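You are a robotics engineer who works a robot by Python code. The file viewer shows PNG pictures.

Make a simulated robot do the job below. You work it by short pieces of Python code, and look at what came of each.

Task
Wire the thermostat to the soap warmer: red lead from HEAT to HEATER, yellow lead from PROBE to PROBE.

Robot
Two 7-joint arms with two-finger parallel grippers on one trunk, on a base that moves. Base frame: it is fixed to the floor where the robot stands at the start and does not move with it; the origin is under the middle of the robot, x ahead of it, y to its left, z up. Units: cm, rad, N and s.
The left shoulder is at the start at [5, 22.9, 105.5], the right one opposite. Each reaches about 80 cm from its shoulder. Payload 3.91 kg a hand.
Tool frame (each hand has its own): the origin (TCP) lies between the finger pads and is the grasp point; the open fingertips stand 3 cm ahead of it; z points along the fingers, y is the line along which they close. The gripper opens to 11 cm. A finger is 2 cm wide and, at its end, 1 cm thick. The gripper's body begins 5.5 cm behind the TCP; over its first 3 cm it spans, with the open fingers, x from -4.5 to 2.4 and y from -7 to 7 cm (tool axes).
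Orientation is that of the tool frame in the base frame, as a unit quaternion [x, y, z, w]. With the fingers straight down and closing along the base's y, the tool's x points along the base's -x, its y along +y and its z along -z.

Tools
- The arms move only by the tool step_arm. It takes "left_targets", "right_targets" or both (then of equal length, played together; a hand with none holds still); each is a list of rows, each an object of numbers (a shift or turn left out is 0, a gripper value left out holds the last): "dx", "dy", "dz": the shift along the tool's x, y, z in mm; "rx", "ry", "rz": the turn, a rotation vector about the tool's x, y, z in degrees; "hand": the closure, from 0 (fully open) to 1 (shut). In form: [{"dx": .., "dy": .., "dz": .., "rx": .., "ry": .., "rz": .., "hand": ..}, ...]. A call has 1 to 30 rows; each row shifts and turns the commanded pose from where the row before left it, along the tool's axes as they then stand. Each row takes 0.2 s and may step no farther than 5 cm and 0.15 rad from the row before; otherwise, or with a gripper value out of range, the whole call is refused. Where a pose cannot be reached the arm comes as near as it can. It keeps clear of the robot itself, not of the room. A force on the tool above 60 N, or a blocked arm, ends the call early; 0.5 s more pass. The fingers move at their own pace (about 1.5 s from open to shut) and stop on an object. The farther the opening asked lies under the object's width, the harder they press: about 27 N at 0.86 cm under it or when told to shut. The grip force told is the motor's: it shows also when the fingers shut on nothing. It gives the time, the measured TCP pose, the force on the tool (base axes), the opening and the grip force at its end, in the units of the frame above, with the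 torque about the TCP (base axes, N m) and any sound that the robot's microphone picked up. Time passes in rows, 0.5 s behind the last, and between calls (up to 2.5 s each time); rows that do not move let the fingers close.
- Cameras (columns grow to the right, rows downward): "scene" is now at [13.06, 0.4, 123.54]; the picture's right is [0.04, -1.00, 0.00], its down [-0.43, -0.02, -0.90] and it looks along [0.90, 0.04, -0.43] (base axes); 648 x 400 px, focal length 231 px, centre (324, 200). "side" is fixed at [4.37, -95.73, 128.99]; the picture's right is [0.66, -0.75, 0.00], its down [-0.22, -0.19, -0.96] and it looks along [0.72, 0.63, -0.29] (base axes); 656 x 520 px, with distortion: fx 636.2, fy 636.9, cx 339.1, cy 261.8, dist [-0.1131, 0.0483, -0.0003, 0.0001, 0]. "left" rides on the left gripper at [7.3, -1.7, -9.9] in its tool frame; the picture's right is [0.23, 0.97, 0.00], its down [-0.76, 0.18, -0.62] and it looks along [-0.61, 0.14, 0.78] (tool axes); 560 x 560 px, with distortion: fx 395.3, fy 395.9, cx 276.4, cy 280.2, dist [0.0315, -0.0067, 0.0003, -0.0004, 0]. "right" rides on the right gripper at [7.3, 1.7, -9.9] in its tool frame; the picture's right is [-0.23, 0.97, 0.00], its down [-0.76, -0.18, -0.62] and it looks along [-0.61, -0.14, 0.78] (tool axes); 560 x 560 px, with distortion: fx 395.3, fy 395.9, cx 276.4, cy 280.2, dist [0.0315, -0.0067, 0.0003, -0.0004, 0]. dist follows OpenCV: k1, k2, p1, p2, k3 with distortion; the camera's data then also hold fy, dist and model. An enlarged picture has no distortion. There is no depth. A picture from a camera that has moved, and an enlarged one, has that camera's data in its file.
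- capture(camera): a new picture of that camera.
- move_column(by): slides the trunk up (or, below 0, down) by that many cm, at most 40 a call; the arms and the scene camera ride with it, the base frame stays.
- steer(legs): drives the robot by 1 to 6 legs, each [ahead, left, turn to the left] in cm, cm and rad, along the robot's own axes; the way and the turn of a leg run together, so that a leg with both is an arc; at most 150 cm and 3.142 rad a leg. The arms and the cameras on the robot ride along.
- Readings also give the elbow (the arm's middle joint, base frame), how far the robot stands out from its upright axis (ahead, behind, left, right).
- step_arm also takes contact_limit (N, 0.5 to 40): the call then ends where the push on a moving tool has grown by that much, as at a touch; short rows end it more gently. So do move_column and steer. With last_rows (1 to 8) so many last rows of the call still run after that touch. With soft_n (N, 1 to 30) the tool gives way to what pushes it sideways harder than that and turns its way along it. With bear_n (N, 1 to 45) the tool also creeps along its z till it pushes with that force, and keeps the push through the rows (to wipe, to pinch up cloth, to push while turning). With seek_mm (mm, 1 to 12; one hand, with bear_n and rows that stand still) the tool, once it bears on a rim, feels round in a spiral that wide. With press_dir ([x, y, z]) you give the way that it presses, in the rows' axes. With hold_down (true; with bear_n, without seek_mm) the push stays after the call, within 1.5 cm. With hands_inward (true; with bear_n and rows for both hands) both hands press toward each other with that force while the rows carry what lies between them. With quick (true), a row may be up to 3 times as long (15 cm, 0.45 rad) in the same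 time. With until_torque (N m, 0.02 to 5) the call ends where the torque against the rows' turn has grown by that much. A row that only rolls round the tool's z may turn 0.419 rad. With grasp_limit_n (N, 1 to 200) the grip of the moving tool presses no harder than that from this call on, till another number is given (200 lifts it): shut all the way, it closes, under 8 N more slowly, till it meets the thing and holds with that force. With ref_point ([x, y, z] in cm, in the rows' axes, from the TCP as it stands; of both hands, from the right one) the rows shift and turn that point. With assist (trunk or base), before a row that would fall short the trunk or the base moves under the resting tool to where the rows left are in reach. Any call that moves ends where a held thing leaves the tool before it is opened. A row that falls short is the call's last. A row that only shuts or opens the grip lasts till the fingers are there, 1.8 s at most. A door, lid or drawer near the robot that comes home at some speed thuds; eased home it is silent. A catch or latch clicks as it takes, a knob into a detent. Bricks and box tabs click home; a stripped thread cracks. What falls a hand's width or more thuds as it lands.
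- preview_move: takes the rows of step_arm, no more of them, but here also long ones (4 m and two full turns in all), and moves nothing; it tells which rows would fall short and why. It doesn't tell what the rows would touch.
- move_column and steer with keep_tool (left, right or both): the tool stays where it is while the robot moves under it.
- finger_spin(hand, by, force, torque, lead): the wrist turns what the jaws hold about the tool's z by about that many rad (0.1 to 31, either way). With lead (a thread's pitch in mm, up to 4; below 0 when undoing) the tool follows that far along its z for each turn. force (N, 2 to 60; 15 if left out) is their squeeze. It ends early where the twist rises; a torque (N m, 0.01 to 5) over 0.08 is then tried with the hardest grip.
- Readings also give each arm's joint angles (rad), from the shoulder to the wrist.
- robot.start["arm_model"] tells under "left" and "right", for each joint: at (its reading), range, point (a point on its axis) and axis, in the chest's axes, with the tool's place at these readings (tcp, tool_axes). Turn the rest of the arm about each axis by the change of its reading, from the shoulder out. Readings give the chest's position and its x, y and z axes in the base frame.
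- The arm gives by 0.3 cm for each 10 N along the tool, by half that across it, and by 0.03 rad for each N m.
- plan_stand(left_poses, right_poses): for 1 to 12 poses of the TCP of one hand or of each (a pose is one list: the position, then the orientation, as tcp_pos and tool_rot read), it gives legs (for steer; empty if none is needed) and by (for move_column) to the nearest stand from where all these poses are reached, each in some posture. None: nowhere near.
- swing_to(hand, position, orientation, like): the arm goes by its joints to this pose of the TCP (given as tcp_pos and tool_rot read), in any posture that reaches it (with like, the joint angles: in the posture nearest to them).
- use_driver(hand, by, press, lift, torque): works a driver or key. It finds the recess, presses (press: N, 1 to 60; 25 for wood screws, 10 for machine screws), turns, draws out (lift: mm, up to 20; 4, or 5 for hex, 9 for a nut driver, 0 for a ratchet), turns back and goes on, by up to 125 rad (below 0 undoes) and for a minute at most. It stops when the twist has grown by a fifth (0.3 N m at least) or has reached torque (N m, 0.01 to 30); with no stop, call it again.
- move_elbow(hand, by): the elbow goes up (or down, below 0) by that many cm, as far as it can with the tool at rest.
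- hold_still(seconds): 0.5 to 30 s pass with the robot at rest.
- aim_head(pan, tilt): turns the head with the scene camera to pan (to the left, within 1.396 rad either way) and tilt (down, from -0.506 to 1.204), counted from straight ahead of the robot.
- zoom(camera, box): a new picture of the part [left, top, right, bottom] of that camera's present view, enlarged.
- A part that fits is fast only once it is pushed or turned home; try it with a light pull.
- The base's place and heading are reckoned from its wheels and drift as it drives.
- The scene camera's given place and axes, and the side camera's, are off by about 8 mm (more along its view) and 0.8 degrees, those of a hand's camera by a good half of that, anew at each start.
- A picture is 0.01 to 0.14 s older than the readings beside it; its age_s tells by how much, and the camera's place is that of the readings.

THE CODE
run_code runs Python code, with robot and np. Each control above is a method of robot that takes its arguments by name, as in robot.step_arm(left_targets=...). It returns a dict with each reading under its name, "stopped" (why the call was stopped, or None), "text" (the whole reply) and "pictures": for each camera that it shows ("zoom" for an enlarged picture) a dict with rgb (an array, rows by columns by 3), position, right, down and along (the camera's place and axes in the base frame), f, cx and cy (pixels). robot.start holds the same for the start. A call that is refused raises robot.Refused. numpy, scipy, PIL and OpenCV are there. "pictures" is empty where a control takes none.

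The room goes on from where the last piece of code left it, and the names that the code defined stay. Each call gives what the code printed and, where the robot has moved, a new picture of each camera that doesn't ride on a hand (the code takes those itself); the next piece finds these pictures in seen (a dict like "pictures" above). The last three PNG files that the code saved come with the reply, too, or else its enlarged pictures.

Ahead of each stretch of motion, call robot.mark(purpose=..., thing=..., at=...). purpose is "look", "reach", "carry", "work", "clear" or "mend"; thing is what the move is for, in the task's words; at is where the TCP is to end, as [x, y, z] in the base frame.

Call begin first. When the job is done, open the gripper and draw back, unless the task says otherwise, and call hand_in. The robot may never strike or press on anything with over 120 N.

Request:
begin()

```text
The code runs in /workdir/runs/start0.
time_s: 0.0
left_tcp_pos: [40.11, 19.31, 98.48]
left_tool_rot: [0.0, 1.0, -0.001, -0.001]
left_ft_force: [-0.1, -0.3, 0.4]
left_wrist_torque: [0.01, 0.01, 0.01]
left_opening: 11.01
left_grip_force: 0.1
left_joint angles: [1.482, 0.787, -1.058, 1.958, 1.691, -2.011, 1.182]
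left_elbow: [28.2, 43.63, 104.49]
right_tcp_pos: [39.57, -12.56, 101.76]
right_tool_rot: [0.0, 1.0, 0.0, 0.001]
right_ft_force: [-0.8, 0.6, -0.6]
right_wrist_torque: [0.01, -0.01, 0.01]
right_opening: 11.0
right_grip_force: 0.1
right_joint angles: [1.642, 0.595, -1.154, 1.878, -1.361, 1.986, -1.801]
right_elbow: [31.7, -38.74, 108.45]
trunk travel left (down, up): [-27.5, 22.8]
robot x, y, heading: [0.05, 0.32, 0.0]
stands out: [44.7, 29.5, 50.6, 45.5]
chest position: [-0.02, 0.02, 105.41]
chest axes: [[1.0, 0.0, 0.0], [0.0, 1.0, 0.0], [0.0, 0.0, 1.0]]
head pan, tilt: [0.04, 0.447]
at 0 s; pictures: scene, side
```

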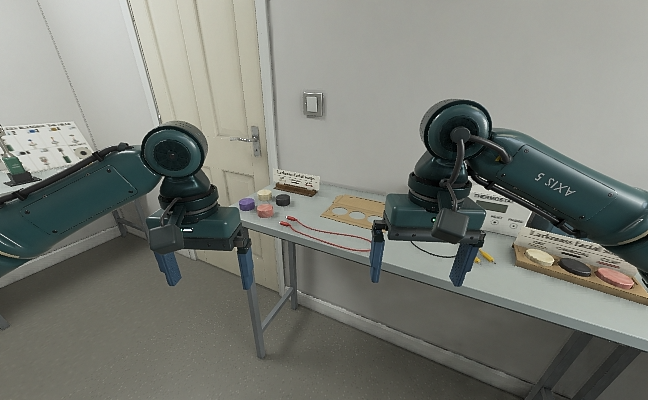

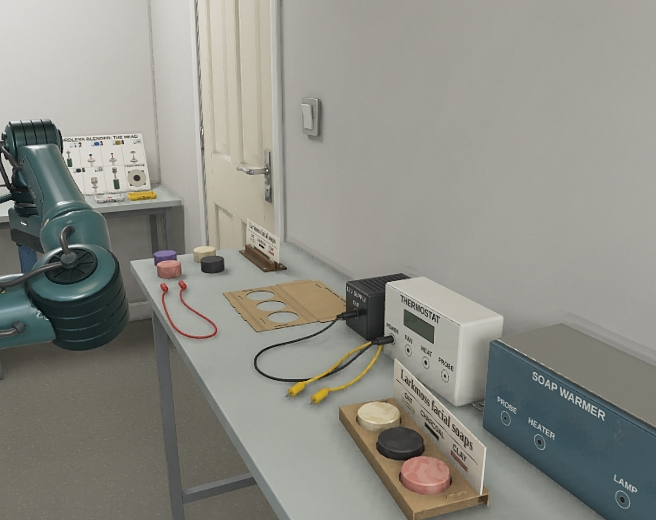

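```python
print(robot.start.keys())
print(robot.start['text'] if 'text' in robot.start else '')
print(robot.start['arm_model'])
from PIL import Image
def save(p,name):
    Image.fromarray(p['rgb']).save(name)
z1=robot.zoom(camera='side',box=[330,260,510,410])['pictures']['zoom'];save(z1,'a.png')
z2=robot.zoom(camera='side',box=[470,320,656,520])['pictures']['zoom'];save(z2,'b.png')
z3=robot.zoom(camera='side',box=[240,310,410,420])['pictures']['zoom'];save(z3,'c.png')
print({k:(v if k!='rgb' else v.shape) for k,v in z1.items()})
print({k:(v if k!='rgb' else v.shape) for k,v in robot.start['pictures']['side'].items()})
```

```text
dict_keys(['stopped', 'text', 'time_s', 'left_tcp_pos', 'left_tool_rot', 'left_ft_force', 'left_wrist_torque', 'left_opening', 'left_grip_force', 'left_joint angles', 'left_elbow', 'right_tcp_pos', 'right_tool_rot', 'right_ft_force', 'right_wrist_torque', 'right_opening', 'right_grip_force', 'right_joint angles', 'right_elbow', 'trunk travel left (down, up)', 'robot x, y, heading', 'stands out', 'chest position', 'chest axes', 'head pan, tilt', 'pictures', 'arm_model'])
time_s: 0.0
left_tcp_pos: [40.11, 19.31, 98.48]
left_tool_rot: [0.0, 1.0, -0.001, -0.001]
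left_ft_force: [-0.1, -0.3, 0.4]
left_wrist_torque: [0.01, 0.01, 0.01]
left_opening: 11.01
left_grip_force: 0.1
left_joint angles: [1.482, 0.787, -1.058, 1.958, 1.691, -2.011, 1.182]
left_elbow: [28.2, 43.63, 104.49]
right_tcp_pos: [39.57, -12.56, 101.76]
right_tool_rot: [0.0, 1.0, 0.0, 0.001]
right_ft_force: [-0.8, 0.6, -0.6]
right_wrist_torque: [0.01, -0.01, 0.01]
right_opening: 11.0
right_grip_force: 0.1
right_joint angles: [1.642, 0.595, -1.154, 1.878, -1.361, 1.986, -1.801]
right_elbow: [31.7, -38.74, 108.45]
trunk travel left (down, up): [-27.5, 22.8]
robot x, y, heading: [0.05, 0.32, 0.0]
stands out: [44.7, 29.5, 50.6, 45.5]
chest position: [-0.02, 0.02, 105.41]
chest axes: [[1.0, 0.0, 0.0], [0.0, 1.0, 0.0], [0.0, 0.0, 1.0]]
head pan, tilt: [0.04, 0.447]
{'left': {'at': [1.48213, 0.78784, -1.05697, 1.95826, 1.69053, -2.0101, 1.18124], 'range': [[-1.15192, 2.96706], [-0.40143, 2.56563], [-2.56563, 2.56563], [0.03491, 2.51327], [-2.86234, 2.86234], [-2.00713, 2.00713], [-3.00197, 3.00197]], 'point': [[5.0, 16.46, 0.0], [5.0, 22.9, 0.0], [11.53, 29.49, -0.58], [28.1, 43.64, -1.07], [33.2, 36.46, 3.24], [40.22, 19.39, 11.93], [40.21, 19.39, 6.43]], 'axis': [[0.0, -1.0, 0.0], [0.0886, 0.0, 0.9961], [-0.7026, -0.7088, 0.0625], [0.2699, -0.3468, -0.8983], [-0.3441, 0.8366, -0.4263], [-0.9251, -0.3797, 0.0015], [0.001, 0.0017, 1.0]], 'slides': [False, False, False, False, False, False, False], 'tcp': [40.2, 19.36, -7.07], 'tool_axes': [[-1.0, 0.0001, 0.001], [0.0001, 1.0, -0.0017], [-0.001, -0.0017, -1.0]]}, 'right': {'at': [1.64305, 0.59481, -1.15296, 1.87867, -1.36066, 1.98549, -1.80048], 'range': [[-1.15192, 2.96706], [-0.40143, 2.56563], [-2.56563, 2.56563], [0.03491, 2.51327], [-2.86234, 2.86234], [-2.00713, 2.00713], [-3.00197, 3.00197]], 'point': [[5.0, -16.46, 0.0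], [5.0, -22.9, 0.0], [12.68, -28.11, 0.56], [31.57, -38.76, 2.74], [35.44, -30.81, 6.99], [39.69, -12.63, 15.2], [39.69, -12.63, 9.7]], 'axis': [[0.0, -1.0, 0.0], [0.0723, 0.0, -0.9974], [0.8261, -0.5604, 0.0598], [-0.2928, -0.3361, 0.8952], [0.2085, 0.8912, 0.4028], [-0.9737, 0.2278, 0.0], [0.0, 0.0, -1.0]], 'slides': [False, False, False, False, False, False, False], 'tcp': [39.69, -12.63, -3.8], 'tool_axes': [[-1.0, 0.0002, 0.0], [0.0002, 1.0, 0.0], [0.0, 0.0, -1.0]]}}
{'position': array([  4.37, -95.73, 128.99]), 'right': array([ 0.6569, -0.7539,  0.    ]), 'down': array([-0.218 , -0.1899, -0.9573]), 'along': array([ 0.7217,  0.6289, -0.2891]), 'f': 2180.8, 'cx': 46.5, 'cy': 6.2, 'age_s': 0.075, 'rgb': (521, 656, 3)}
{'position': array([  4.37, -95.73, 128.99]), 'right': array([ 0.6569, -0.7539,  0.    ]), 'down': array([-0.218 , -0.1899, -0.9573]), 'along': array([ 0.7217,  0.6289, -0.2891]), 'f': 636.2, 'cx': 339.1, 'cy': 261.8, 'fy': 636.9, 'dist': array([-1.131e-01,  4.830e-02, -3.000e-04,  1.000e-04,  0.000e+00]), 'model': 'radial', 'age_s': 0.075, 'rgb': (520, 656, 3)}
at 0 s; pictures: a.png, b.png, c.png
```

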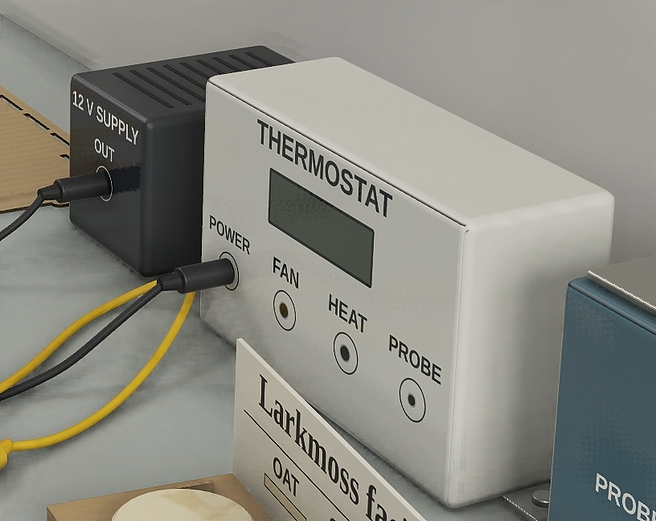

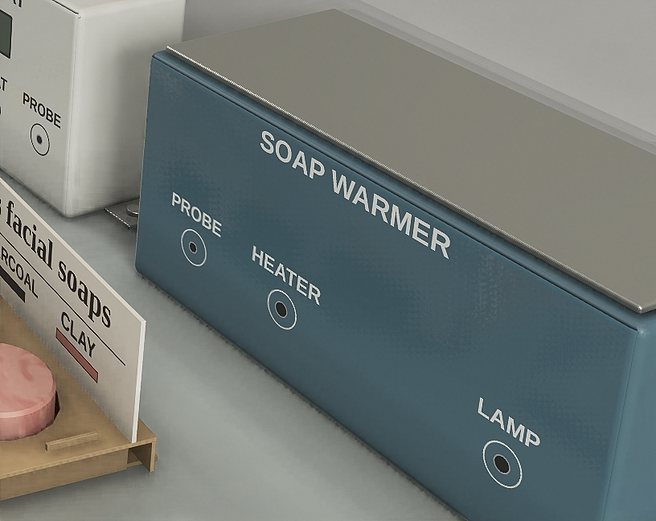

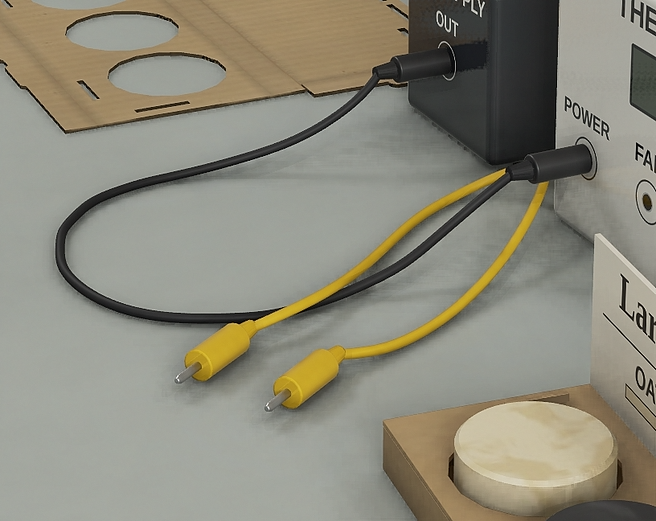

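```python
z4=robot.zoom(camera='side',box=[140,260,250,350])['pictures']['zoom'];save(z4,'a.png')
z5=robot.zoom(camera='scene',box=[440,170,648,320])['pictures']['zoom'];save(z5,'b.png')
z6=robot.zoom(camera='scene',box=[230,160,400,280])['pictures']['zoom'];save(z6,'c.png')
for z in (z4,z5,z6): print({k:(v if k!='rgb' else v.shape) for k,v in z.items()})
```

```text
{'position': array([  4.37, -95.73, 128.99]), 'right': array([ 0.6569, -0.7539,  0.    ]), 'down': array([-0.218 , -0.1899, -0.9573]), 'along': array([ 0.7217,  0.6289, -0.2891]), 'f': 3637.4, 'cx': 1159.9, 'cy': 10.4, 'age_s': 0.075, 'rgb': (521, 656, 3)}
{'position': array([ 13.06,   0.4 , 123.54]), 'right': array([ 0.0398, -0.9992,  0.    ]), 'down': array([-0.4319, -0.0172, -0.9017]), 'along': array([ 0.901 ,  0.0359, -0.4323]), 'f': 617.1, 'cx': -216.0, 'cy': 80.0, 'age_s': 0.047, 'rgb': (400, 648, 3)}
{'position': array([ 13.06,   0.4 , 123.54]), 'right': array([ 0.0398, -0.9992,  0.    ]), 'down': array([-0.4319, -0.0172, -0.9017]), 'along': array([ 0.901 ,  0.0359, -0.4323]), 'f': 771.3, 'cx': 354.0, 'cy': 133.3, 'age_s': 0.047, 'rgb': (400, 648, 3)}
at 0 s; pictures: a.png, b.png, c.png
```

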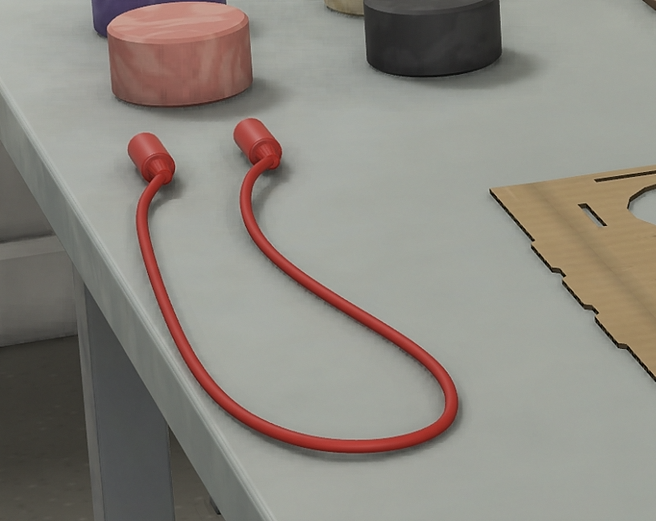

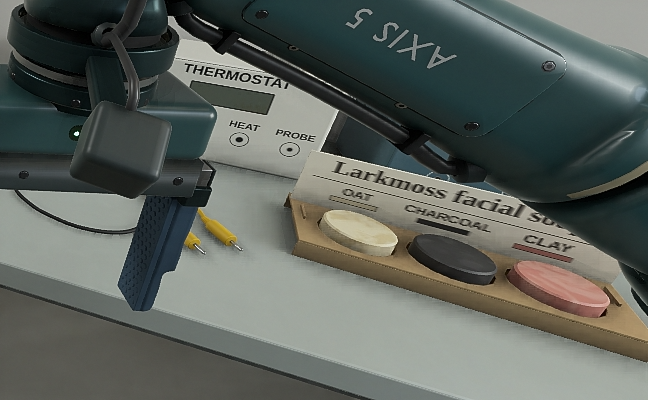

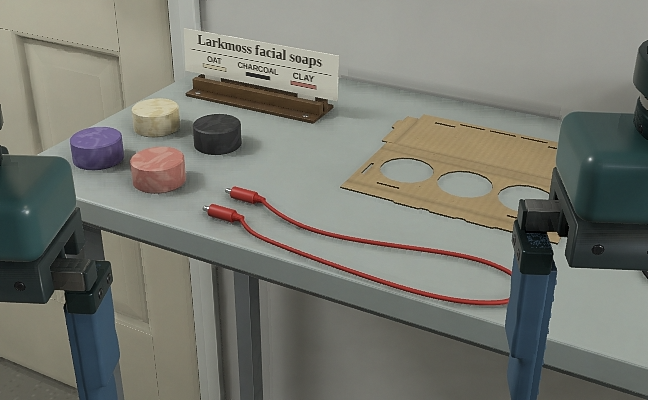

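```python
pl=robot.capture(camera='left')['pictures']['left'];save(pl,'a.png')
pr=robot.capture(camera='right')['pictures']['right'];save(pr,'b.png')
for z in (pl,pr): print({k:(v if k!='rgb' else v.shape) for k,v in z.items()})
```

```text
{'position': array([ 32.85,  17.58, 108.41]), 'right': array([-2.270e-01,  9.739e-01, -2.000e-04]), 'down': array([0.7616, 0.1777, 0.6232]), 'along': array([ 0.607 ,  0.1413, -0.7821]), 'f': 395.3, 'cx': 276.4, 'cy': 280.2, 'fy': 395.9, 'dist': array([ 0.0315, -0.0067,  0.0003, -0.0004,  0.    ]), 'model': 'radial', 'age_s': 0.052, 'rgb': (560, 560, 3)}
{'position': array([ 32.51, -10.9 , 111.58]), 'right': array([2.266e-01, 9.740e-01, 2.000e-04]), 'down': array([ 0.7615, -0.1773,  0.6235]), 'along': array([ 0.6072, -0.1411, -0.7819]), 'f': 395.3, 'cx': 276.4, 'cy': 280.2, 'fy': 395.9, 'dist': array([ 0.0315, -0.0067,  0.0003, -0.0004,  0.    ]), 'model': 'radial', 'age_s': 0.038, 'rgb': (560, 560, 3)}
at 0 s; pictures: a.png, b.png
```

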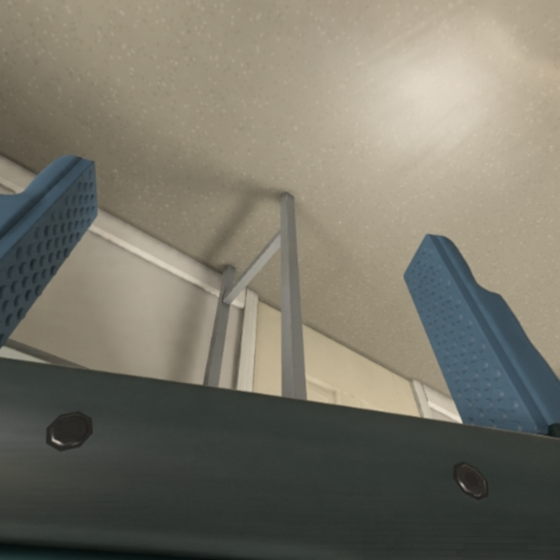

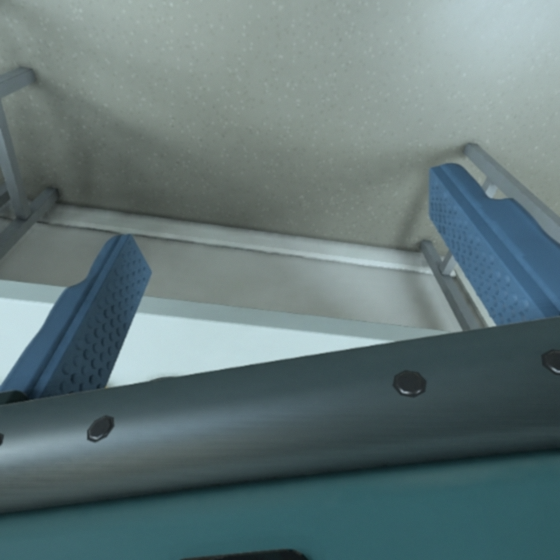

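```python
import cv2
from scipy.spatial.transform import Rotation as Rot
np.set_printoptions(precision=2,suppress=True,linewidth=150)
def ray(p,u,v):
    if 'dist' in p and p['dist'] is not None:
        K=np.array([[p['f'],0,p['cx']],[0,p.get('fy',p['f']),p['cy']],[0,0,1.]])
        x,y=cv2.undistortPoints(np.array([[[u,v]]],float),K,np.array(p['dist'],float))[0,0]
    else:
        x,y=(u-p['cx'])/p['f'],(v-p['cy'])/p['f']
    d=np.array(p['right'])*x+np.array(p['down'])*y+np.array(p['along'])
    return np.array(p['position'],float),d/np.linalg.norm(d)
def tri(*obs):
    A=np.zeros((3,3));b=np.zeros(3);rs=[ray(*o) for o in obs]
    for o,d in rs:
        M=np.eye(3)-np.outer(d,d);A+=M;b+=M@o
    X=np.linalg.solve(A,b)
    return X,[round(float(np.linalg.norm(np.cross(X-o,d))),2) for o,d in rs]
def onz(p,u,v,z):
    o,d=ray(p,u,v);return o+d*(z-o[2])/d[2]
def onplane(p,u,v,P,n):
    o,d=ray(p,u,v);return o+d*np.dot(P-o,n)/np.dot(d,n)
def proj(p,X):
    r=np.array(X,float)-p['position'];c=np.array([r@p['right'],r@p['down'],r@p['along']])
    if 'dist' in p and p['dist'] is not None:
        K=np.array([[p['f'],0,p['cx']],[0,p.get('fy',p['f']),p['cy']],[0,0,1.]])
        return cv2.projectPoints(c[None],np.zeros(3),np.zeros(3),K,np.array(p['dist'],float))[0].ravel()
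    return np.array([p['cx']+p['f']*c[0]/c[2],p['cy']+p['f']*c[1]/c[2]])
print('HEAT',tri((z1,345,353),(z5,239,140)))
print('PROBE',tri((z1,412,400),(z5,289,149)))
print('yel tip1',tri((z3,177,380),(z5,204,253)))
print('yel tip2',tri((z3,267,408),(z5,242,250)))
print('red near',tri((z4,151,157),(z6,224,213)))
print('red far',tri((z4,257,143),(z6,244,195)))
print('card corner',tri((z4,490,189),(z6,341,187)))
print('sign TL',tri((z1,238,339),(z5,311,151)))
print('oat',tri((z3,535,440),(z5,359,228)))
print('pink',tri((z4,178,22),(z6,157,158)))
```

```text
HEAT (array([ 76.5 , -49.5 ,  87.22]), [0.7, 0.7])
PROBE (array([ 74.76, -53.92,  87.17]), [0.68, 0.68])
yel tip1 (array([ 59.87, -37.04,  84.35]), [0.42, 0.42])
yel tip2 (array([ 60.57, -40.94,  84.3 ]), [0.46, 0.46])
red near (array([75.25, 15.22, 85.15]), [0.06, 0.06])
red far (array([78.98, 13.95, 85.  ]), [0.08, 0.08])
card corner (array([82.24,  4.49, 84.41]), [0.19, 0.19])
sign TL (array([ 67.89, -50.03,  91.14]), [0.69, 0.69])
oat (array([ 62.  , -51.93,  86.34]), [0.66, 0.66])
pink (array([82.17, 23.3 , 87.19]), [0.01, 0.01])
at 0 s; pictures: none, as the robot has not moved
```

```python
S0=robot.start['pictures']['scene'];D0=robot.start['pictures']['side']
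zt=84.2
e=[onz(z6,76,200,zt),onz(z6,500,325,zt),onz(z6,648,366,zt),onz(z5,0,262,zt),onz(z5,480,398,zt)]
print(np.array(e))
e2=[onz(D0,131,261,zt),onz(D0,290,519,zt),onz(z4,0,72,zt),onz(z4,272,520,zt)]
print(np.array(e2))
for E in (np.array(e),np.array(e2)):
    k=np.polyfit(E[:,1],E[:,0],1);print(k,np.degrees(np.arctan(k[0])))
a=np.radians(-21.5);U=np.array([np.cos(a),np.sin(a),0]);V=np.array([-np.sin(a),np.cos(a),0])
def uv(X): return np.array([X@U,X@V,X[2]])
P0=np.array([76.5,-49.5,87.22])
for n,(u,v) in dict(HEAT=(345,353),PROBE=(412,400),FAN=(284,310),POWER=(229,271),TL=(206,79),TR=(467,222),BR=(450,505),BL=(201,318)).items():
    print(n,uv(onplane(z1,u,v,P0,U)))
for n,(u,v) in dict(thBR=(68,217),wBL=(136,270),wB2=(460,520),dispBR=(157,470),).items():
    print(n,uv(onz(z2,u,v,83.7)))
Pw=onz(z2,136,270,83.7)
for n,(u,v) in dict(PROBE=(194,247),HEATER=(282,310),LAMP=(502,464),TL=(153,54),TR=(640,328)).items():
    print(n,uv(onplane(z2,u,v,Pw,U)))
Ps=np.array([67.89,-50.03,91.14])
print('sign',uv(onplane(z1,238,339,Ps,U)),uv(onplane(z2,144,320,Ps,U)),uv(onplane(z2,136,441,Ps,U)))
for n,(u,v) in dict(FL=(340,422),FR=(412,530),BR=(489,507)).items(): print(n,uv(onz(D0,u,v,83.7)))
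print('edge',[uv(x) for x in e])
red=[(160,178),(143,215),(160,290),(200,375),(260,425),(350,446),(430,433),(450,400),(420,355),(340,302),(270,250),(247,200),(265,163)]
R=np.array([uv(onz(z4,u,v,84.5)) for u,v in red]);print(R,np.linalg.norm(np.diff(R,axis=0),axis=1).sum())
yel=[(177,380),(195,367),(245,333),(255,326),(310,302),(370,260),(420,215),(500,173),(543,188),(510,250),(450,310),(400,343),(345,353),(330,362),(283,395),(267,408)]
Y=np.array([uv(onz(z3,u,v,84.0)) for u,v in yel]);print(Y,np.linalg.norm(np.diff(Y,axis=0),axis=1).sum())
```

```text
[[ 78.54  30.82  84.2 ]
 [ 61.08  -9.04  84.2 ]
 [ 56.95 -19.16  84.2 ]
 [ 57.43 -17.57  84.2 ]
 [ 44.78 -47.84  84.2 ]]
[[ 82.85  40.97  84.2 ]
 [ 42.42 -55.73  84.2 ]
 [ 78.97  31.33  84.2 ]
 [ 60.55 -12.51  84.2 ]]
[ 0.43 65.15] 23.244974448280857
[ 0.42 65.77] 22.723464579607885
HEAT [ 89.32 -18.35  88.09]
PROBE [ 89.32 -23.07  88.02]
FAN [ 89.32 -13.66  88.16]
POWER [89.32 -9.07 88.25]
TL [89.32 -6.69 96.87]
TR [ 89.32 -25.87  96.84]
BR [ 89.32 -25.87  84.64]
BL [89.32 -6.72 84.91]
thBR [ 90.31 -24.75  83.7 ]
wBL [ 90.1  -30.87  83.7 ]
wB2 [ 89.47 -52.13  83.7 ]
dispBR [ 80.4 -43.9  83.7]
PROBE [ 90.1  -34.96  87.25]
HEATER [ 90.1  -41.01  87.1 ]
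LAMP [ 90.1  -53.17  86.94]
TL [ 90.1  -30.93  96.19]
TR [ 90.1  -57.67  95.92]
sign [ 81.5  -22.06  92.02] [ 81.5  -41.17  89.24] [ 81.5  -41.26  83.01]
FL [ 73.95 -20.68  83.7 ]
FR [ 70.66 -43.18  83.7 ]
BR [ 80.11 -44.11  83.7 ]
edge [array([61.78, 57.46, 84.2 ]), array([60.14, 13.97, 84.2 ]), array([60.01,  3.05, 84.2 ]), array([59.87,  4.7 , 84.2 ]), array([ 59.2, -28.1,  84.2])]
[[64.64 41.31 84.5 ]
 [63.2  37.59 84.5 ]
 [62.06 29.87 84.5 ]
 [61.5  21.78 84.5 ]
 [62.19 16.92 84.5 ]
 [64.21 14.08 84.5 ]
 [66.65 13.92 84.5 ]
 [67.95 16.14 84.5 ]
 [68.18 20.19 84.5 ]
 [67.15 25.98 84.5 ]
 [66.32 31.98 84.5 ]
 [66.88 37.46 84.5 ]
 [68.48 41.2  84.5 ]] 58.87707716821091
[[ 69.99 -11.28  84.  ]
 [ 70.99 -10.67  84.  ]
 [ 73.8   -9.06  84.  ]
 [ 74.38  -8.71  84.  ]
 [ 77.19  -7.87  84.  ]
 [ 81.04  -5.62  84.  ]
 [ 84.96  -2.72  84.  ]
 [ 90.25  -0.49  84.  ]
 [ 91.13  -2.77  84.  ]
 [ 86.68  -7.48  84.  ]
 [ 81.83 -11.06  84.  ]
 [ 78.78 -12.57  84.  ]
 [ 76.53 -12.31  84.  ]
 [ 75.71 -12.68  84.  ]
 [ 73.04 -14.14  84.  ]
 [ 72.11 -14.74  84.  ]] 48.75361898752331
at 0 s; pictures: none, as the robot has not moved
```

```python
z7=robot.zoom(camera='side',box=[325,315,415,385])['pictures']['zoom'];save(z7,'a.png')
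z8=robot.zoom(camera='side',box=[270,355,360,420])['pictures']['zoom'];save(z8,'b.png')
z9=robot.zoom(camera='scene',box=[265,205,315,235])['pictures']['zoom'];save(z9,'c.png')
```

```text
at 0 s; pictures: a.png, b.png, c.png
```

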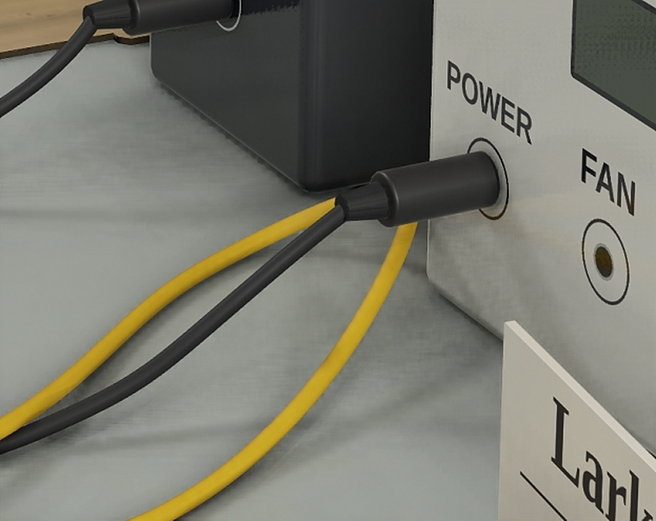

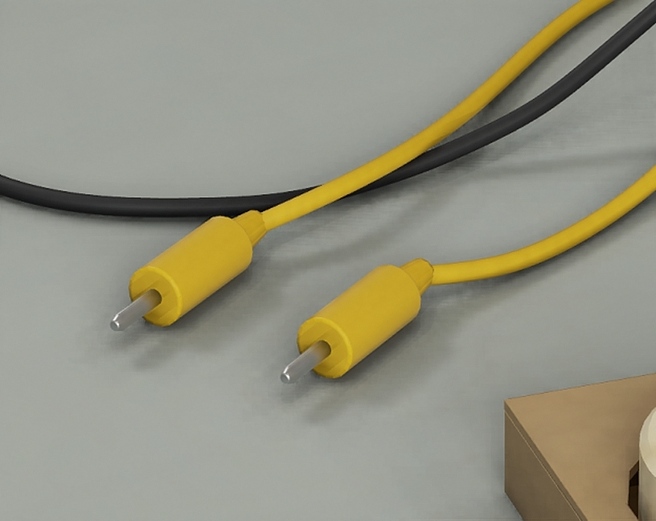

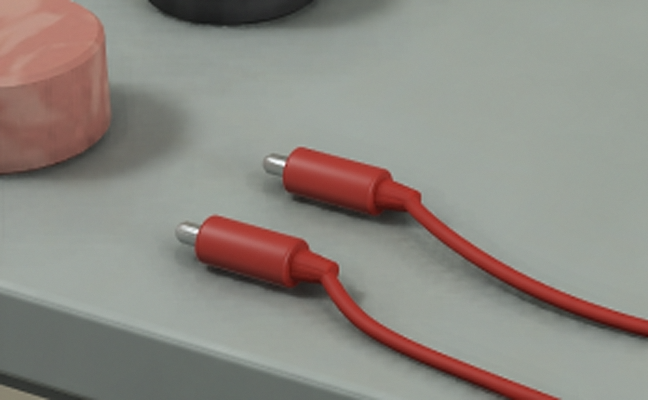

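```python
from scipy.optimize import least_squares
AM=robot.start['arm_model']
def fk(h,q,full=False):
    m=AM[h];R=np.eye(3);t=np.zeros(3);pts=[]
    for i in range(7):
        p=np.array(m['point'][i]);ax=np.array(m['axis'][i]);ax=ax/np.linalg.norm(ax)
        pts.append(R@p+t)
        Ri=Rot.from_rotvec(ax*(q[i]-m['at'][i])).as_matrix()
        t=R@(p-Ri@p)+t;R=R@Ri
    P=R@np.array(m['tcp'])+t;T=R@np.array(m['tool_axes']).T
    return (P,T,pts) if full else (P,T)
def ik(h,P,T,q0,w=0.02):
    rg=np.array(AM[h]['range']);q0=np.clip(q0,rg[:,0]+1e-3,rg[:,1]-1e-3)
    def f(q):
        p,t=fk(h,q)
        return np.r_[p-P,30*Rot.from_matrix(t@T.T).as_rotvec(),w*10*(q-q0)]
    s=least_squares(f,q0,bounds=(rg[:,0],rg[:,1]))
    return s.x,np.linalg.norm(s.fun[:6])
def toolR(yaw,tilt):
    # yaw: direction (deg) in which the tool's -x (the plug's pin) points; tilt: lean back toward the cable end
    f=np.array([np.cos(np.radians(yaw)),np.sin(np.radians(yaw)),0]);t=np.radians(tilt)
    z=f*np.sin(t)+np.array([0,0,-1])*np.cos(t);x=-f*np.cos(t)+np.array([0,0,-1])*np.sin(t)
    return np.c_[x,np.cross(z,x),z]
def Rz(a): return Rot.from_rotvec([0,0,a]).as_matrix()
zp=84.9
for n,pts in dict(A=[(177,231),(200,236),(298,262),(335,270)],B=[(263,162),(288,168),(384,193),(418,200)]).items():
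    X=np.array([onz(z9,u,v,zp) for u,v in pts]);d=X[1]-X[2];print(n,X,np.degrees(np.arctan2(d[1],d[0])),np.linalg.norm(np.diff(X,axis=0),axis=1))
for n,pts in dict(A=[(143,145),(160,168)],B=[(248,130),(267,155)]).items():
    X=np.array([onz(z4,u,v,85.1) for u,v in pts]);d=X[0]-X[1];print(n,X,np.degrees(np.arctan2(d[1],d[0])))
def test(h,stand,zc,Pw,yaw,tilt,q0=None):
    x,y,th=stand;Rb=Rz(np.radians(th));T=toolR(yaw,tilt);P=np.array(Pw)-2.3*T[:,2]
    q,e=ik(h,Rb.T@(P-np.array([x,y,zc])),Rb.T@T,np.array(AM[h]['at']) if q0 is None else q0)
    el=fk(h,q,True)[2][3]
    return q,round(e,2),el
for stand in [(25,5,0),(28,-2,15),(30,-2,25),(30,-5,35)]:
  for zc in (105,115):
    print(stand,zc,uv(np.array([stand[0],stand[1],0])))
    print('  L',*test('left',stand,zc,(75.2,15,85),70,22))
    print('  R',*test('right',stand,zc,(79,13.8,85),70,22))
```

```text
A [[76.38 17.51 84.9 ]
 [76.17 16.89 84.9 ]
 [75.06 14.25 84.9 ]
 [74.73 13.28 84.9 ]] 67.17171521083196 [0.66 2.86 1.02]
B [[79.87 16.03 84.9 ]
 [79.59 15.33 84.9 ]
 [78.43 12.66 84.9 ]
 [78.12 11.75 84.9 ]] 66.45029340830864 [0.76 2.91 0.96]
A [[76.05 16.88 85.1 ]
 [74.96 14.19 85.1 ]] 67.9749579749406
B [[79.65 15.39 85.1 ]
 [78.39 12.46 85.1 ]] 66.87739735063465
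(25, 5, 0) 105 [21.43 13.81  0.  ]
  L [ 1.41  0.28 -1.36  1.51  1.13 -2.01  2.35] 0.0 [35.01 29.52 -4.55]
  R [ 1.66  0.16 -1.71  1.41 -1.57  1.06 -3.  ] 4.07 [ 35.83 -25.83   2.46]
(25, 5, 0) 115 [21.43 13.81  0.  ]
  L [ 1.21  0.27 -1.4   1.46  0.95 -1.87  2.33] 0.0 [ 33.62  29.18 -10.32]
  R [ 1.6   0.09 -1.97  1.35 -1.57  0.8  -3.  ] 3.79 [ 36.04 -24.01   0.28]
(28, -2, 15) 105 [26.78  8.4   0.  ]
  L [ 1.41  0.16 -1.38  1.49  1.08 -1.96  2.18] 0.0 [35.6  25.77 -4.47]
  R [ 1.43  0.32 -1.38  1.49 -1.79  1.33 -2.95] 0.0 [ 34.78 -30.83  -3.94]
(28, -2, 15) 115 [26.78  8.4   0.  ]
  L [ 1.24  0.15 -1.45  1.43  0.92 -1.81  2.17] 0.0 [34.29 25.6  -9.98]
  R [ 1.29  0.31 -1.5   1.44 -1.9   1.14 -2.97] 0.0 [ 33.98 -30.56  -8.16]
(30, -2, 25) 105 [28.65  9.13  0.  ]
  L [ 1.44 -0.04 -1.42  1.39  1.08 -1.91  2.11] 0.0 [35.67 19.73 -3.73]
  R [ 1.39  0.58 -1.35  1.76 -1.83  1.36 -2.77] 0.0 [ 31.57 -38.39  -4.36]
(30, -2, 25) 115 [28.65  9.13  0.  ]
  L [ 1.26 -0.04 -1.51  1.33  0.92 -1.77  2.11] 0.0 [34.41 19.6  -9.45]
  R [ 1.26  0.58 -1.49  1.71 -1.98  1.16 -2.77] 0.0 [ 30.8  -38.2   -8.08]
(30, -5, 35) 105 [29.75  6.34  0.  ]
  L [ 1.48 -0.19 -1.46  1.22  1.08 -1.81  1.95] 0.0 [34.93 15.01 -2.66]
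  R [ 1.37  0.75 -1.33  1.86 -1.85  1.37 -2.67] 0.0 [ 28.65 -42.59  -4.22]
(30, -5, 35) 115 [29.75  6.34  0.  ]
  L [ 1.29 -0.2  -1.55  1.15  0.93 -1.67  1.96] 0.0 [33.79 14.75 -8.34]
  R [ 1.24  0.74 -1.47  1.8  -2.01  1.16 -2.65] 0.0 [ 27.98 -42.34  -7.67]
at 0 s; pictures: none, as the robot has not moved
```

```python
a=np.radians(-23);U=np.array([np.cos(a),np.sin(a),0]);V=np.array([-np.sin(a),np.cos(a),0])
for px in [(470,148),(425,245),(27,72),(50,195)]: print(uv(onz(pr,*px,0)))
print(uv(onz(S0,262,357,0)))
last=robot.start
def leg_to(x,y,th):
    x0,y0,t0=last['robot x, y, heading'];d=Rz(-t0)[:2,:2]@np.array([x-x0,y-y0]);t=th-t0
    M=np.eye(2) if abs(t)<1e-4 else np.array([[np.sin(t)/t,-(1-np.cos(t))/t],[(1-np.cos(t))/t,np.sin(t)/t]])
    s=np.linalg.solve(M,d);return [float(s[0]),float(s[1]),float(t)]
robot.mark(purpose='reach',thing='red lead',at=[78.7,13.2,87])
last=robot.move_column(by=10)
last=robot.steer(legs=[leg_to(29,-2,np.radians(25))])
print(last['text'])
```

```text
[65.32 63.76  0.  ]
[98.36 64.56  0.  ]
[ 66.77 -55.17   0.  ]
[100.95 -55.78   0.  ]
[63.42 64.88  0.  ]
time_s: 4.1
left_tcp_pos: [57.05, 32.21, 108.29]
left_tool_rot: [-0.218, 0.976, -0.001, -0.001]
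left_ft_force: [0.3, -0.4, -0.5]
left_wrist_torque: [-0.02, -0.03, -0.03]
left_opening: 11.01
left_grip_force: 0.0
left_joint angles: [1.478, 0.787, -1.052, 1.958, 1.688, -2.014, 1.18]
left_elbow: [36.06, 48.76, 114.21]
right_tcp_pos: [70.22, 2.99, 111.66]
right_tool_rot: [-0.218, 0.976, 0.0, 0.0]
right_ft_force: [0.7, 0.8, -0.5]
right_wrist_torque: [0.01, 0.01, -0.03]
right_opening: 11.0
right_grip_force: 0.1
right_joint angles: [1.641, 0.593, -1.15, 1.878, -1.363, 1.988, -1.801]
right_elbow: [73.91, -23.89, 118.46]
trunk travel left (down, up): [-37.5, 12.8]
robot x, y, heading: [28.91, -2.29, 0.444]
stands out: [44.7, 29.5, 50.6, 45.5]
chest position: [28.87, -2.51, 115.58]
chest axes: [[0.9048, 0.4258, -0.0002], [-0.4258, 0.9048, 0.0], [0.0002, 0.0001, 1.0]]
head pan, tilt: [0.04, 0.447]
at 4 s; pictures: scene, side
```

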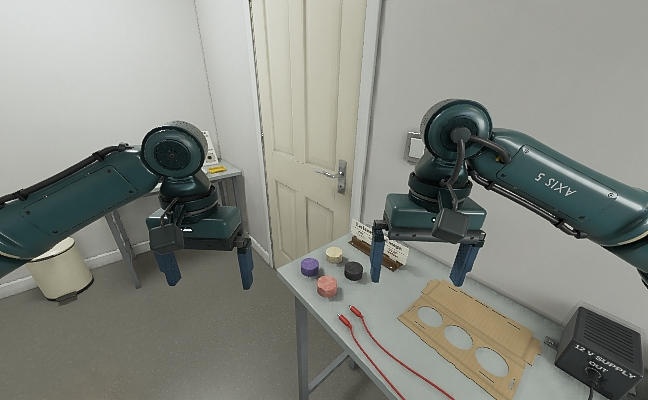

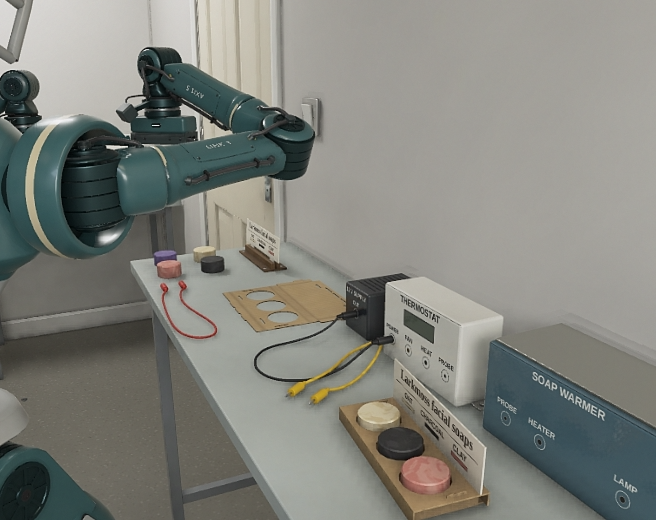

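```python
za=robot.zoom(camera='scene',box=[320,295,390,338])['pictures']['zoom'];save(za,'a.png')
print({k:(v if k!='rgb' else v.shape) for k,v in za.items()})
from scipy.spatial.transform import Slerp
def pose(h):
    return np.array(last[h+'_tcp_pos'],float),Rot.from_quat(last[h+'_tool_rot']).as_matrix()
def path(h,wps,n,start=None,ease=True):
    """smooth path through waypoints [(P,R),..] from the present pose, n rows"""
    from scipy.interpolate import PchipInterpolator
    W=[start or pose(h)]+list(wps)
    d=[max(np.linalg.norm(W[i+1][0]-W[i][0]),25*np.linalg.norm(Rot.from_matrix(W[i][1].T@W[i+1][1]).as_rotvec()),1e-3) for i in range(len(W)-1)]
    s=np.r_[0,np.cumsum(d)];s/=s[-1]
    fP=PchipInterpolator(s,np.array([w[0] for w in W]));fR=Slerp(s,Rot.from_matrix([w[1] for w in W]))
    t=np.arange(1,n+1)/n
    if ease: t=0.6*t+0.4*(3*t**2-2*t**3)
    t=np.clip(t,0,1)
    return [(fP(x),fR(x).as_matrix()) for x in t]
def rows(h,poses,hand=None,start=None):
    P,R=start or pose(h);out=[]
    for i,(p,r) in enumerate(poses):
        d=R.T@(p-P)*10;w=np.degrees(Rot.from_matrix(R.T@r).as_rotvec())
        row=dict(dx=d[0],dy=d[1],dz=d[2],rx=w[0],ry=w[1],rz=w[2]);row={k:float(v) for k,v in row.items()}
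        if hand is not None: row['hand']=float(hand[i] if hasattr(hand,'__len__') else hand)
        out.append(row);P,R=p,r
    return out
def mx(rs): return round(max(np.linalg.norm([r['dx'],r['dy'],r['dz']]) for r in rs),1),round(max(np.linalg.norm([r['rx'],r['ry'],r['rz']]) for r in rs),2)
def brief(r=None):
    r=r or last
    print('t',r['time_s'],'stopped',r['stopped'])
    for h in ('left','right'):
        if h+'_tcp_pos' in r: print(h,np.array(r[h+'_tcp_pos']),r[h+'_tool_rot'],'F',r[h+'_ft_force'],'T',r[h+'_wrist_torque'],'open',r[h+'_opening'],r[h+'_grip_force'],'q',r[h+'_joint angles'])
print(last['right_tcp_pos'],last['right_tool_rot'],type(last['right_tcp_pos']))
```

```text
{'position': array([ 40.58,   3.48, 133.51]), 'right': array([ 0.46, -0.89,  0.  ]), 'down': array([-0.38, -0.2 , -0.9 ]), 'along': array([ 0.8 ,  0.42, -0.43]), 'f': 2142.1, 'cx': 37.0, 'cy': -878.5, 'age_s': 0.031, 'rgb': (400, 648, 3)}
[70.22, 2.99, 111.66] [-0.218, 0.976, 0.0, 0.0] <class 'list'>
at 4 s; pictures: a.png
```

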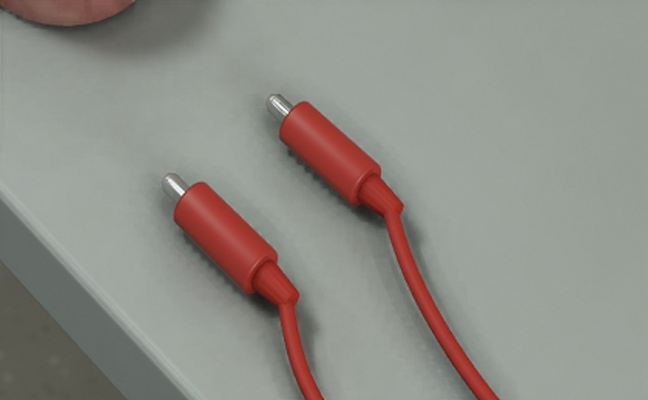

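```python
print('A tip',tri((za,166,177),(z9,177,231)))
print('B tip',tri((za,270,97),(z9,263,162)))
print('A rear',tri((za,289,299),(z9,335,270)),tri((za,289,299),(z4,160,179)))
print('B rear',tri((za,394,210),(z9,418,200)),tri((za,394,210),(z4,267,163)))
for z in (84.5,85.0):
  for n,pts in dict(A=[(166,177),(190,201),(262,272),(289,299)],B=[(270,97),(294,119),(367,187),(394,210)]).items():
    X=np.array([onz(za,u,v,z) for u,v in pts]);d=X[1]-X[2];print(n,X.ravel(),np.degrees(np.arctan2(d[1],d[0])),np.linalg.norm(np.diff(X,axis=0),axis=1))
TILT=22
Rg=toolR(67,TILT)
GB=np.array([78.7,13.4,85.0])
pre=GB-2.6*Rg[:,2]+np.array([0,0,6.5])
ps=path('right',[(pre,Rg)],12)
rs=rows('right',ps,hand=0.68);print(mx(rs))
print(robot.preview_move(right_targets=rs)['text'])
```

```text
A tip (array([75.64, 17.65, 85.38]), [0.33, 0.33])
B tip (array([79.19, 16.21, 85.32]), [0.34, 0.34])
A rear (array([73.93, 13.53, 85.42]), [0.41, 0.41]) (array([74.65, 14.07, 84.66]), [0.19, 0.19])
B rear (array([77.54, 12.08, 85.26]), [0.43, 0.43]) (array([78.24, 12.58, 84.65]), [0.22, 0.22])
A [76.28 18.26 84.5  75.92 17.41 84.5  74.92 15.01 84.5  74.55 14.15 84.5 ] 67.34132268337272 [0.91 2.6  0.94]
B [79.84 16.77 84.5  79.48 15.94 84.5  78.42 13.5  84.5  78.1  12.66 84.5 ] 66.37936675910969 [0.91 2.66 0.9 ]
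A [75.91 18.1  85.   75.56 17.27 85.   74.57 14.89 85.   74.2  14.04 85.  ] 67.34132268337275 [0.91 2.58 0.93]
B [79.44 16.64 85.   79.09 15.81 85.   78.03 13.4  85.   77.72 12.57 85.  ] 66.37936675910969 [0.9  2.64 0.89]
(np.float64(21.6), np.float64(4.68))
every row is in reach
at 4 s; pictures: scene, side
```

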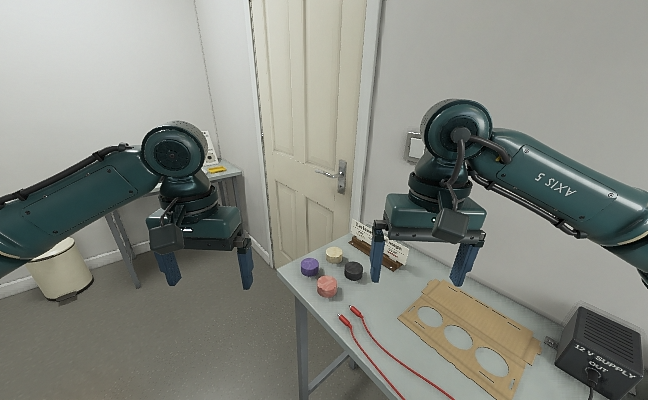

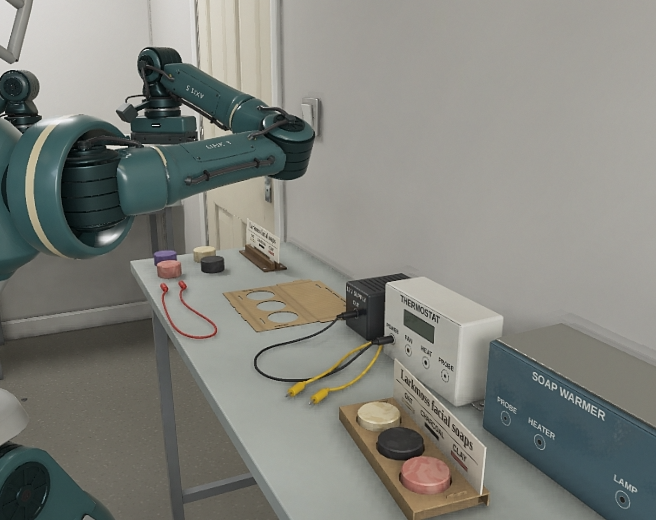

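```python
GB=np.array([78.5,14.1,85.0]);Rg=toolR(66.5,TILT)
pre=GB-2.6*Rg[:,2]+np.array([0,0,6.0])
rs=rows('right',path('right',[(pre,Rg)],10),hand=0.73);print(mx(rs))
robot.mark(purpose='reach',thing='red lead, first plug',at=[float(x) for x in GB-2.6*Rg[:,2]])
last=robot.step_arm(right_targets=rs);brief()
LOG=[]
def cap(h,name=None):
    p=robot.capture(camera=h)['pictures'][h];p['pose']=pose(h) if h in('left','right') else None
    if name: save(p,name)
    return p
def zm(c,box,name=None):
    p=robot.zoom(camera=c,box=[int(round(b)) for b in box])['pictures']['zoom'];p['pose']=pose(c) if c in('left','right') else None
    if name: save(p,name)
    return p
r1=cap('right','a.png')
c=proj(r1,GB);print(c)
r1z=zm('right',[c[0]-110,c[1]-90,c[0]+110,c[1]+130],'b.png')
```

```text
(np.float64(26.6), np.float64(5.55))
t 6.6 stopped None
left [ 57.07  32.21 108.31] [-0.218, 0.976, -0.001, -0.001] F [0.2, -0.6, 0.6] T [0.01, 0.0, 0.01] open 11.01 0.0 q [1.477, 0.787, -1.052, 1.958, 1.688, -2.012, 1.18]
right [78.24 13.31 93.4 ] [-0.538, 0.821, 0.106, 0.158] F [-0.4, -0.2, -0.6] T [0.05, 0.03, 0.02] open 2.98 0.1 q [1.407, 0.571, -1.501, 1.723, -1.869, 1.223, -2.688]
[262.99 115.14]
at 7 s; pictures: scene, side, a.png, b.png
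```

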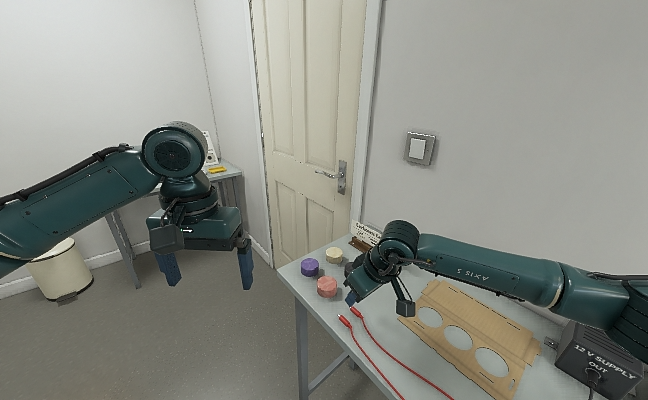

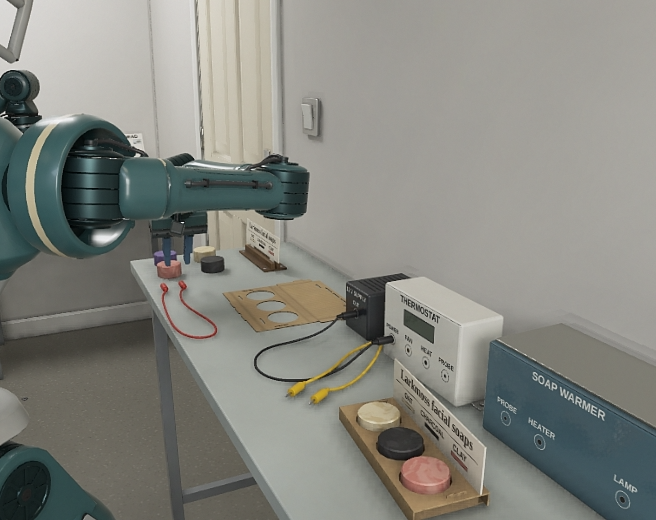

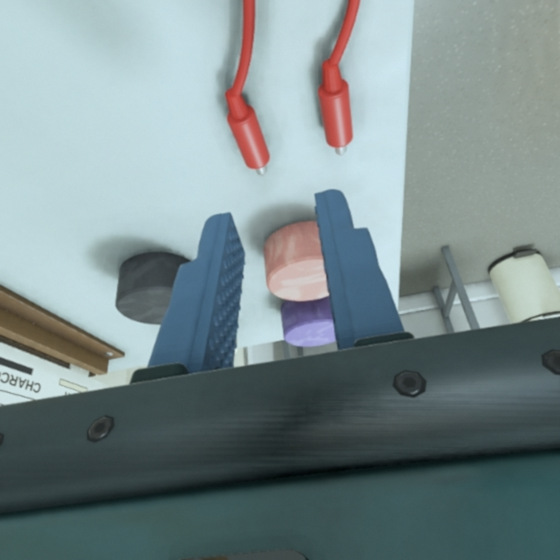

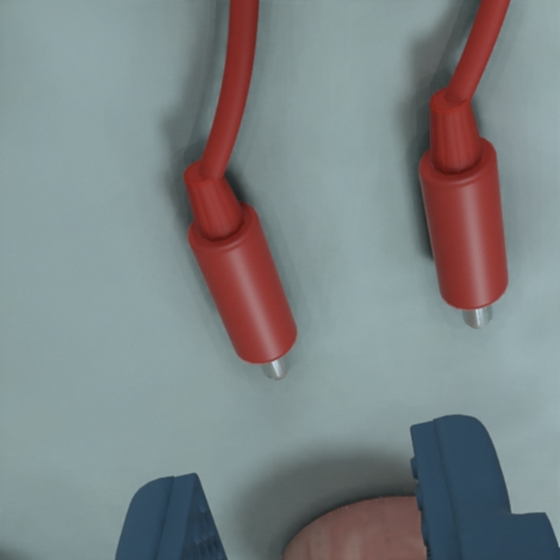

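```python
pr['pose']=(np.array(robot.start['right_tcp_pos']),Rot.from_quat(robot.start['right_tool_rot']).as_matrix())
pl['pose']=(np.array(robot.start['left_tcp_pos']),Rot.from_quat(robot.start['left_tool_rot']).as_matrix())
def intool(p):
    P,R=p['pose'];q=dict(p);q['position']=R.T@(p['position']-P)
    for k in('right','down','along'): q[k]=R.T@p[k]
    return q
for p in (pr,r1,pl):
    q=intool(p);print(q['position'],np.round(q['right'],3).tolist(),np.round(q['down'],3).tolist(),np.round(q['along'],3).tolist())
def overlay(p,pts,name,box=None,s=1):
    im=p['rgb'].copy()
    if box: im=cv2.resize(im[box[1]:box[3],box[0]:box[2]],None,fx=s,fy=s,interpolation=cv2.INTER_CUBIC)
    im=np.ascontiguousarray(im)
    for X in pts:
        u=proj(p,X) if len(X)==3 else np.array(X,float)
        if box: u=(u-box[:2]+0.5)*s-0.5
        cv2.circle(im,(int(round(u[0])),int(round(u[1]))),2,(255,255,0),-1)
    Image.fromarray(im).save(name)
def fpts(o): return [np.array([x,sg*o/2,z]) for x in(-1,1) for sg in(-1,1) for z in(3,1,-1,-3)]
f1=zm('right',[180,170,390,380]);overlay(intool(f1),fpts(2.98),'a.png',[0,0,560,560],1.5)
overlay(intool(pr),fpts(11.0),'b.png',[0,130,560,420],2)
overlay(intool(pl),fpts(11.01),'c.png',[0,130,560,440],2)
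print('B tip',tri((r1z,279,374),(za,270,97)),tri((r1z,279,374),(z9,263,162)))
print('B rear',tri((r1z,205,175),(za,394,210)),tri((r1z,205,175),(z4,267,163)))
print('A tip',tri((r1z,479,323),(za,166,177)))
```

```text
[ 7.04  1.66 -9.83] [-0.227, 0.974, 0.0] [-0.763, -0.177, -0.622] [-0.606, -0.141, 0.783]
[ 7.25  1.81 -9.92] [-0.227, 0.974, 0.001] [-0.762, -0.177, -0.622] [-0.606, -0.142, 0.783]
[ 7.28 -1.75 -9.91] [0.227, 0.974, -0.001] [-0.76, 0.176, -0.625] [-0.609, 0.143, 0.781]
B tip (array([80.54, 17.05, 84.26]), [0.42, 0.42]) (array([80.39, 16.39, 84.92]), [0.38, 0.38])
B rear (array([79.2 , 13.07, 83.51]), [0.33, 0.33]) (array([78.85, 12.85, 84.61]), [0.18, 0.18])
A tip (array([76.72, 18.5 , 84.39]), [0.33, 0.33])
at 7 s; pictures: a.png, b.png, c.png
```

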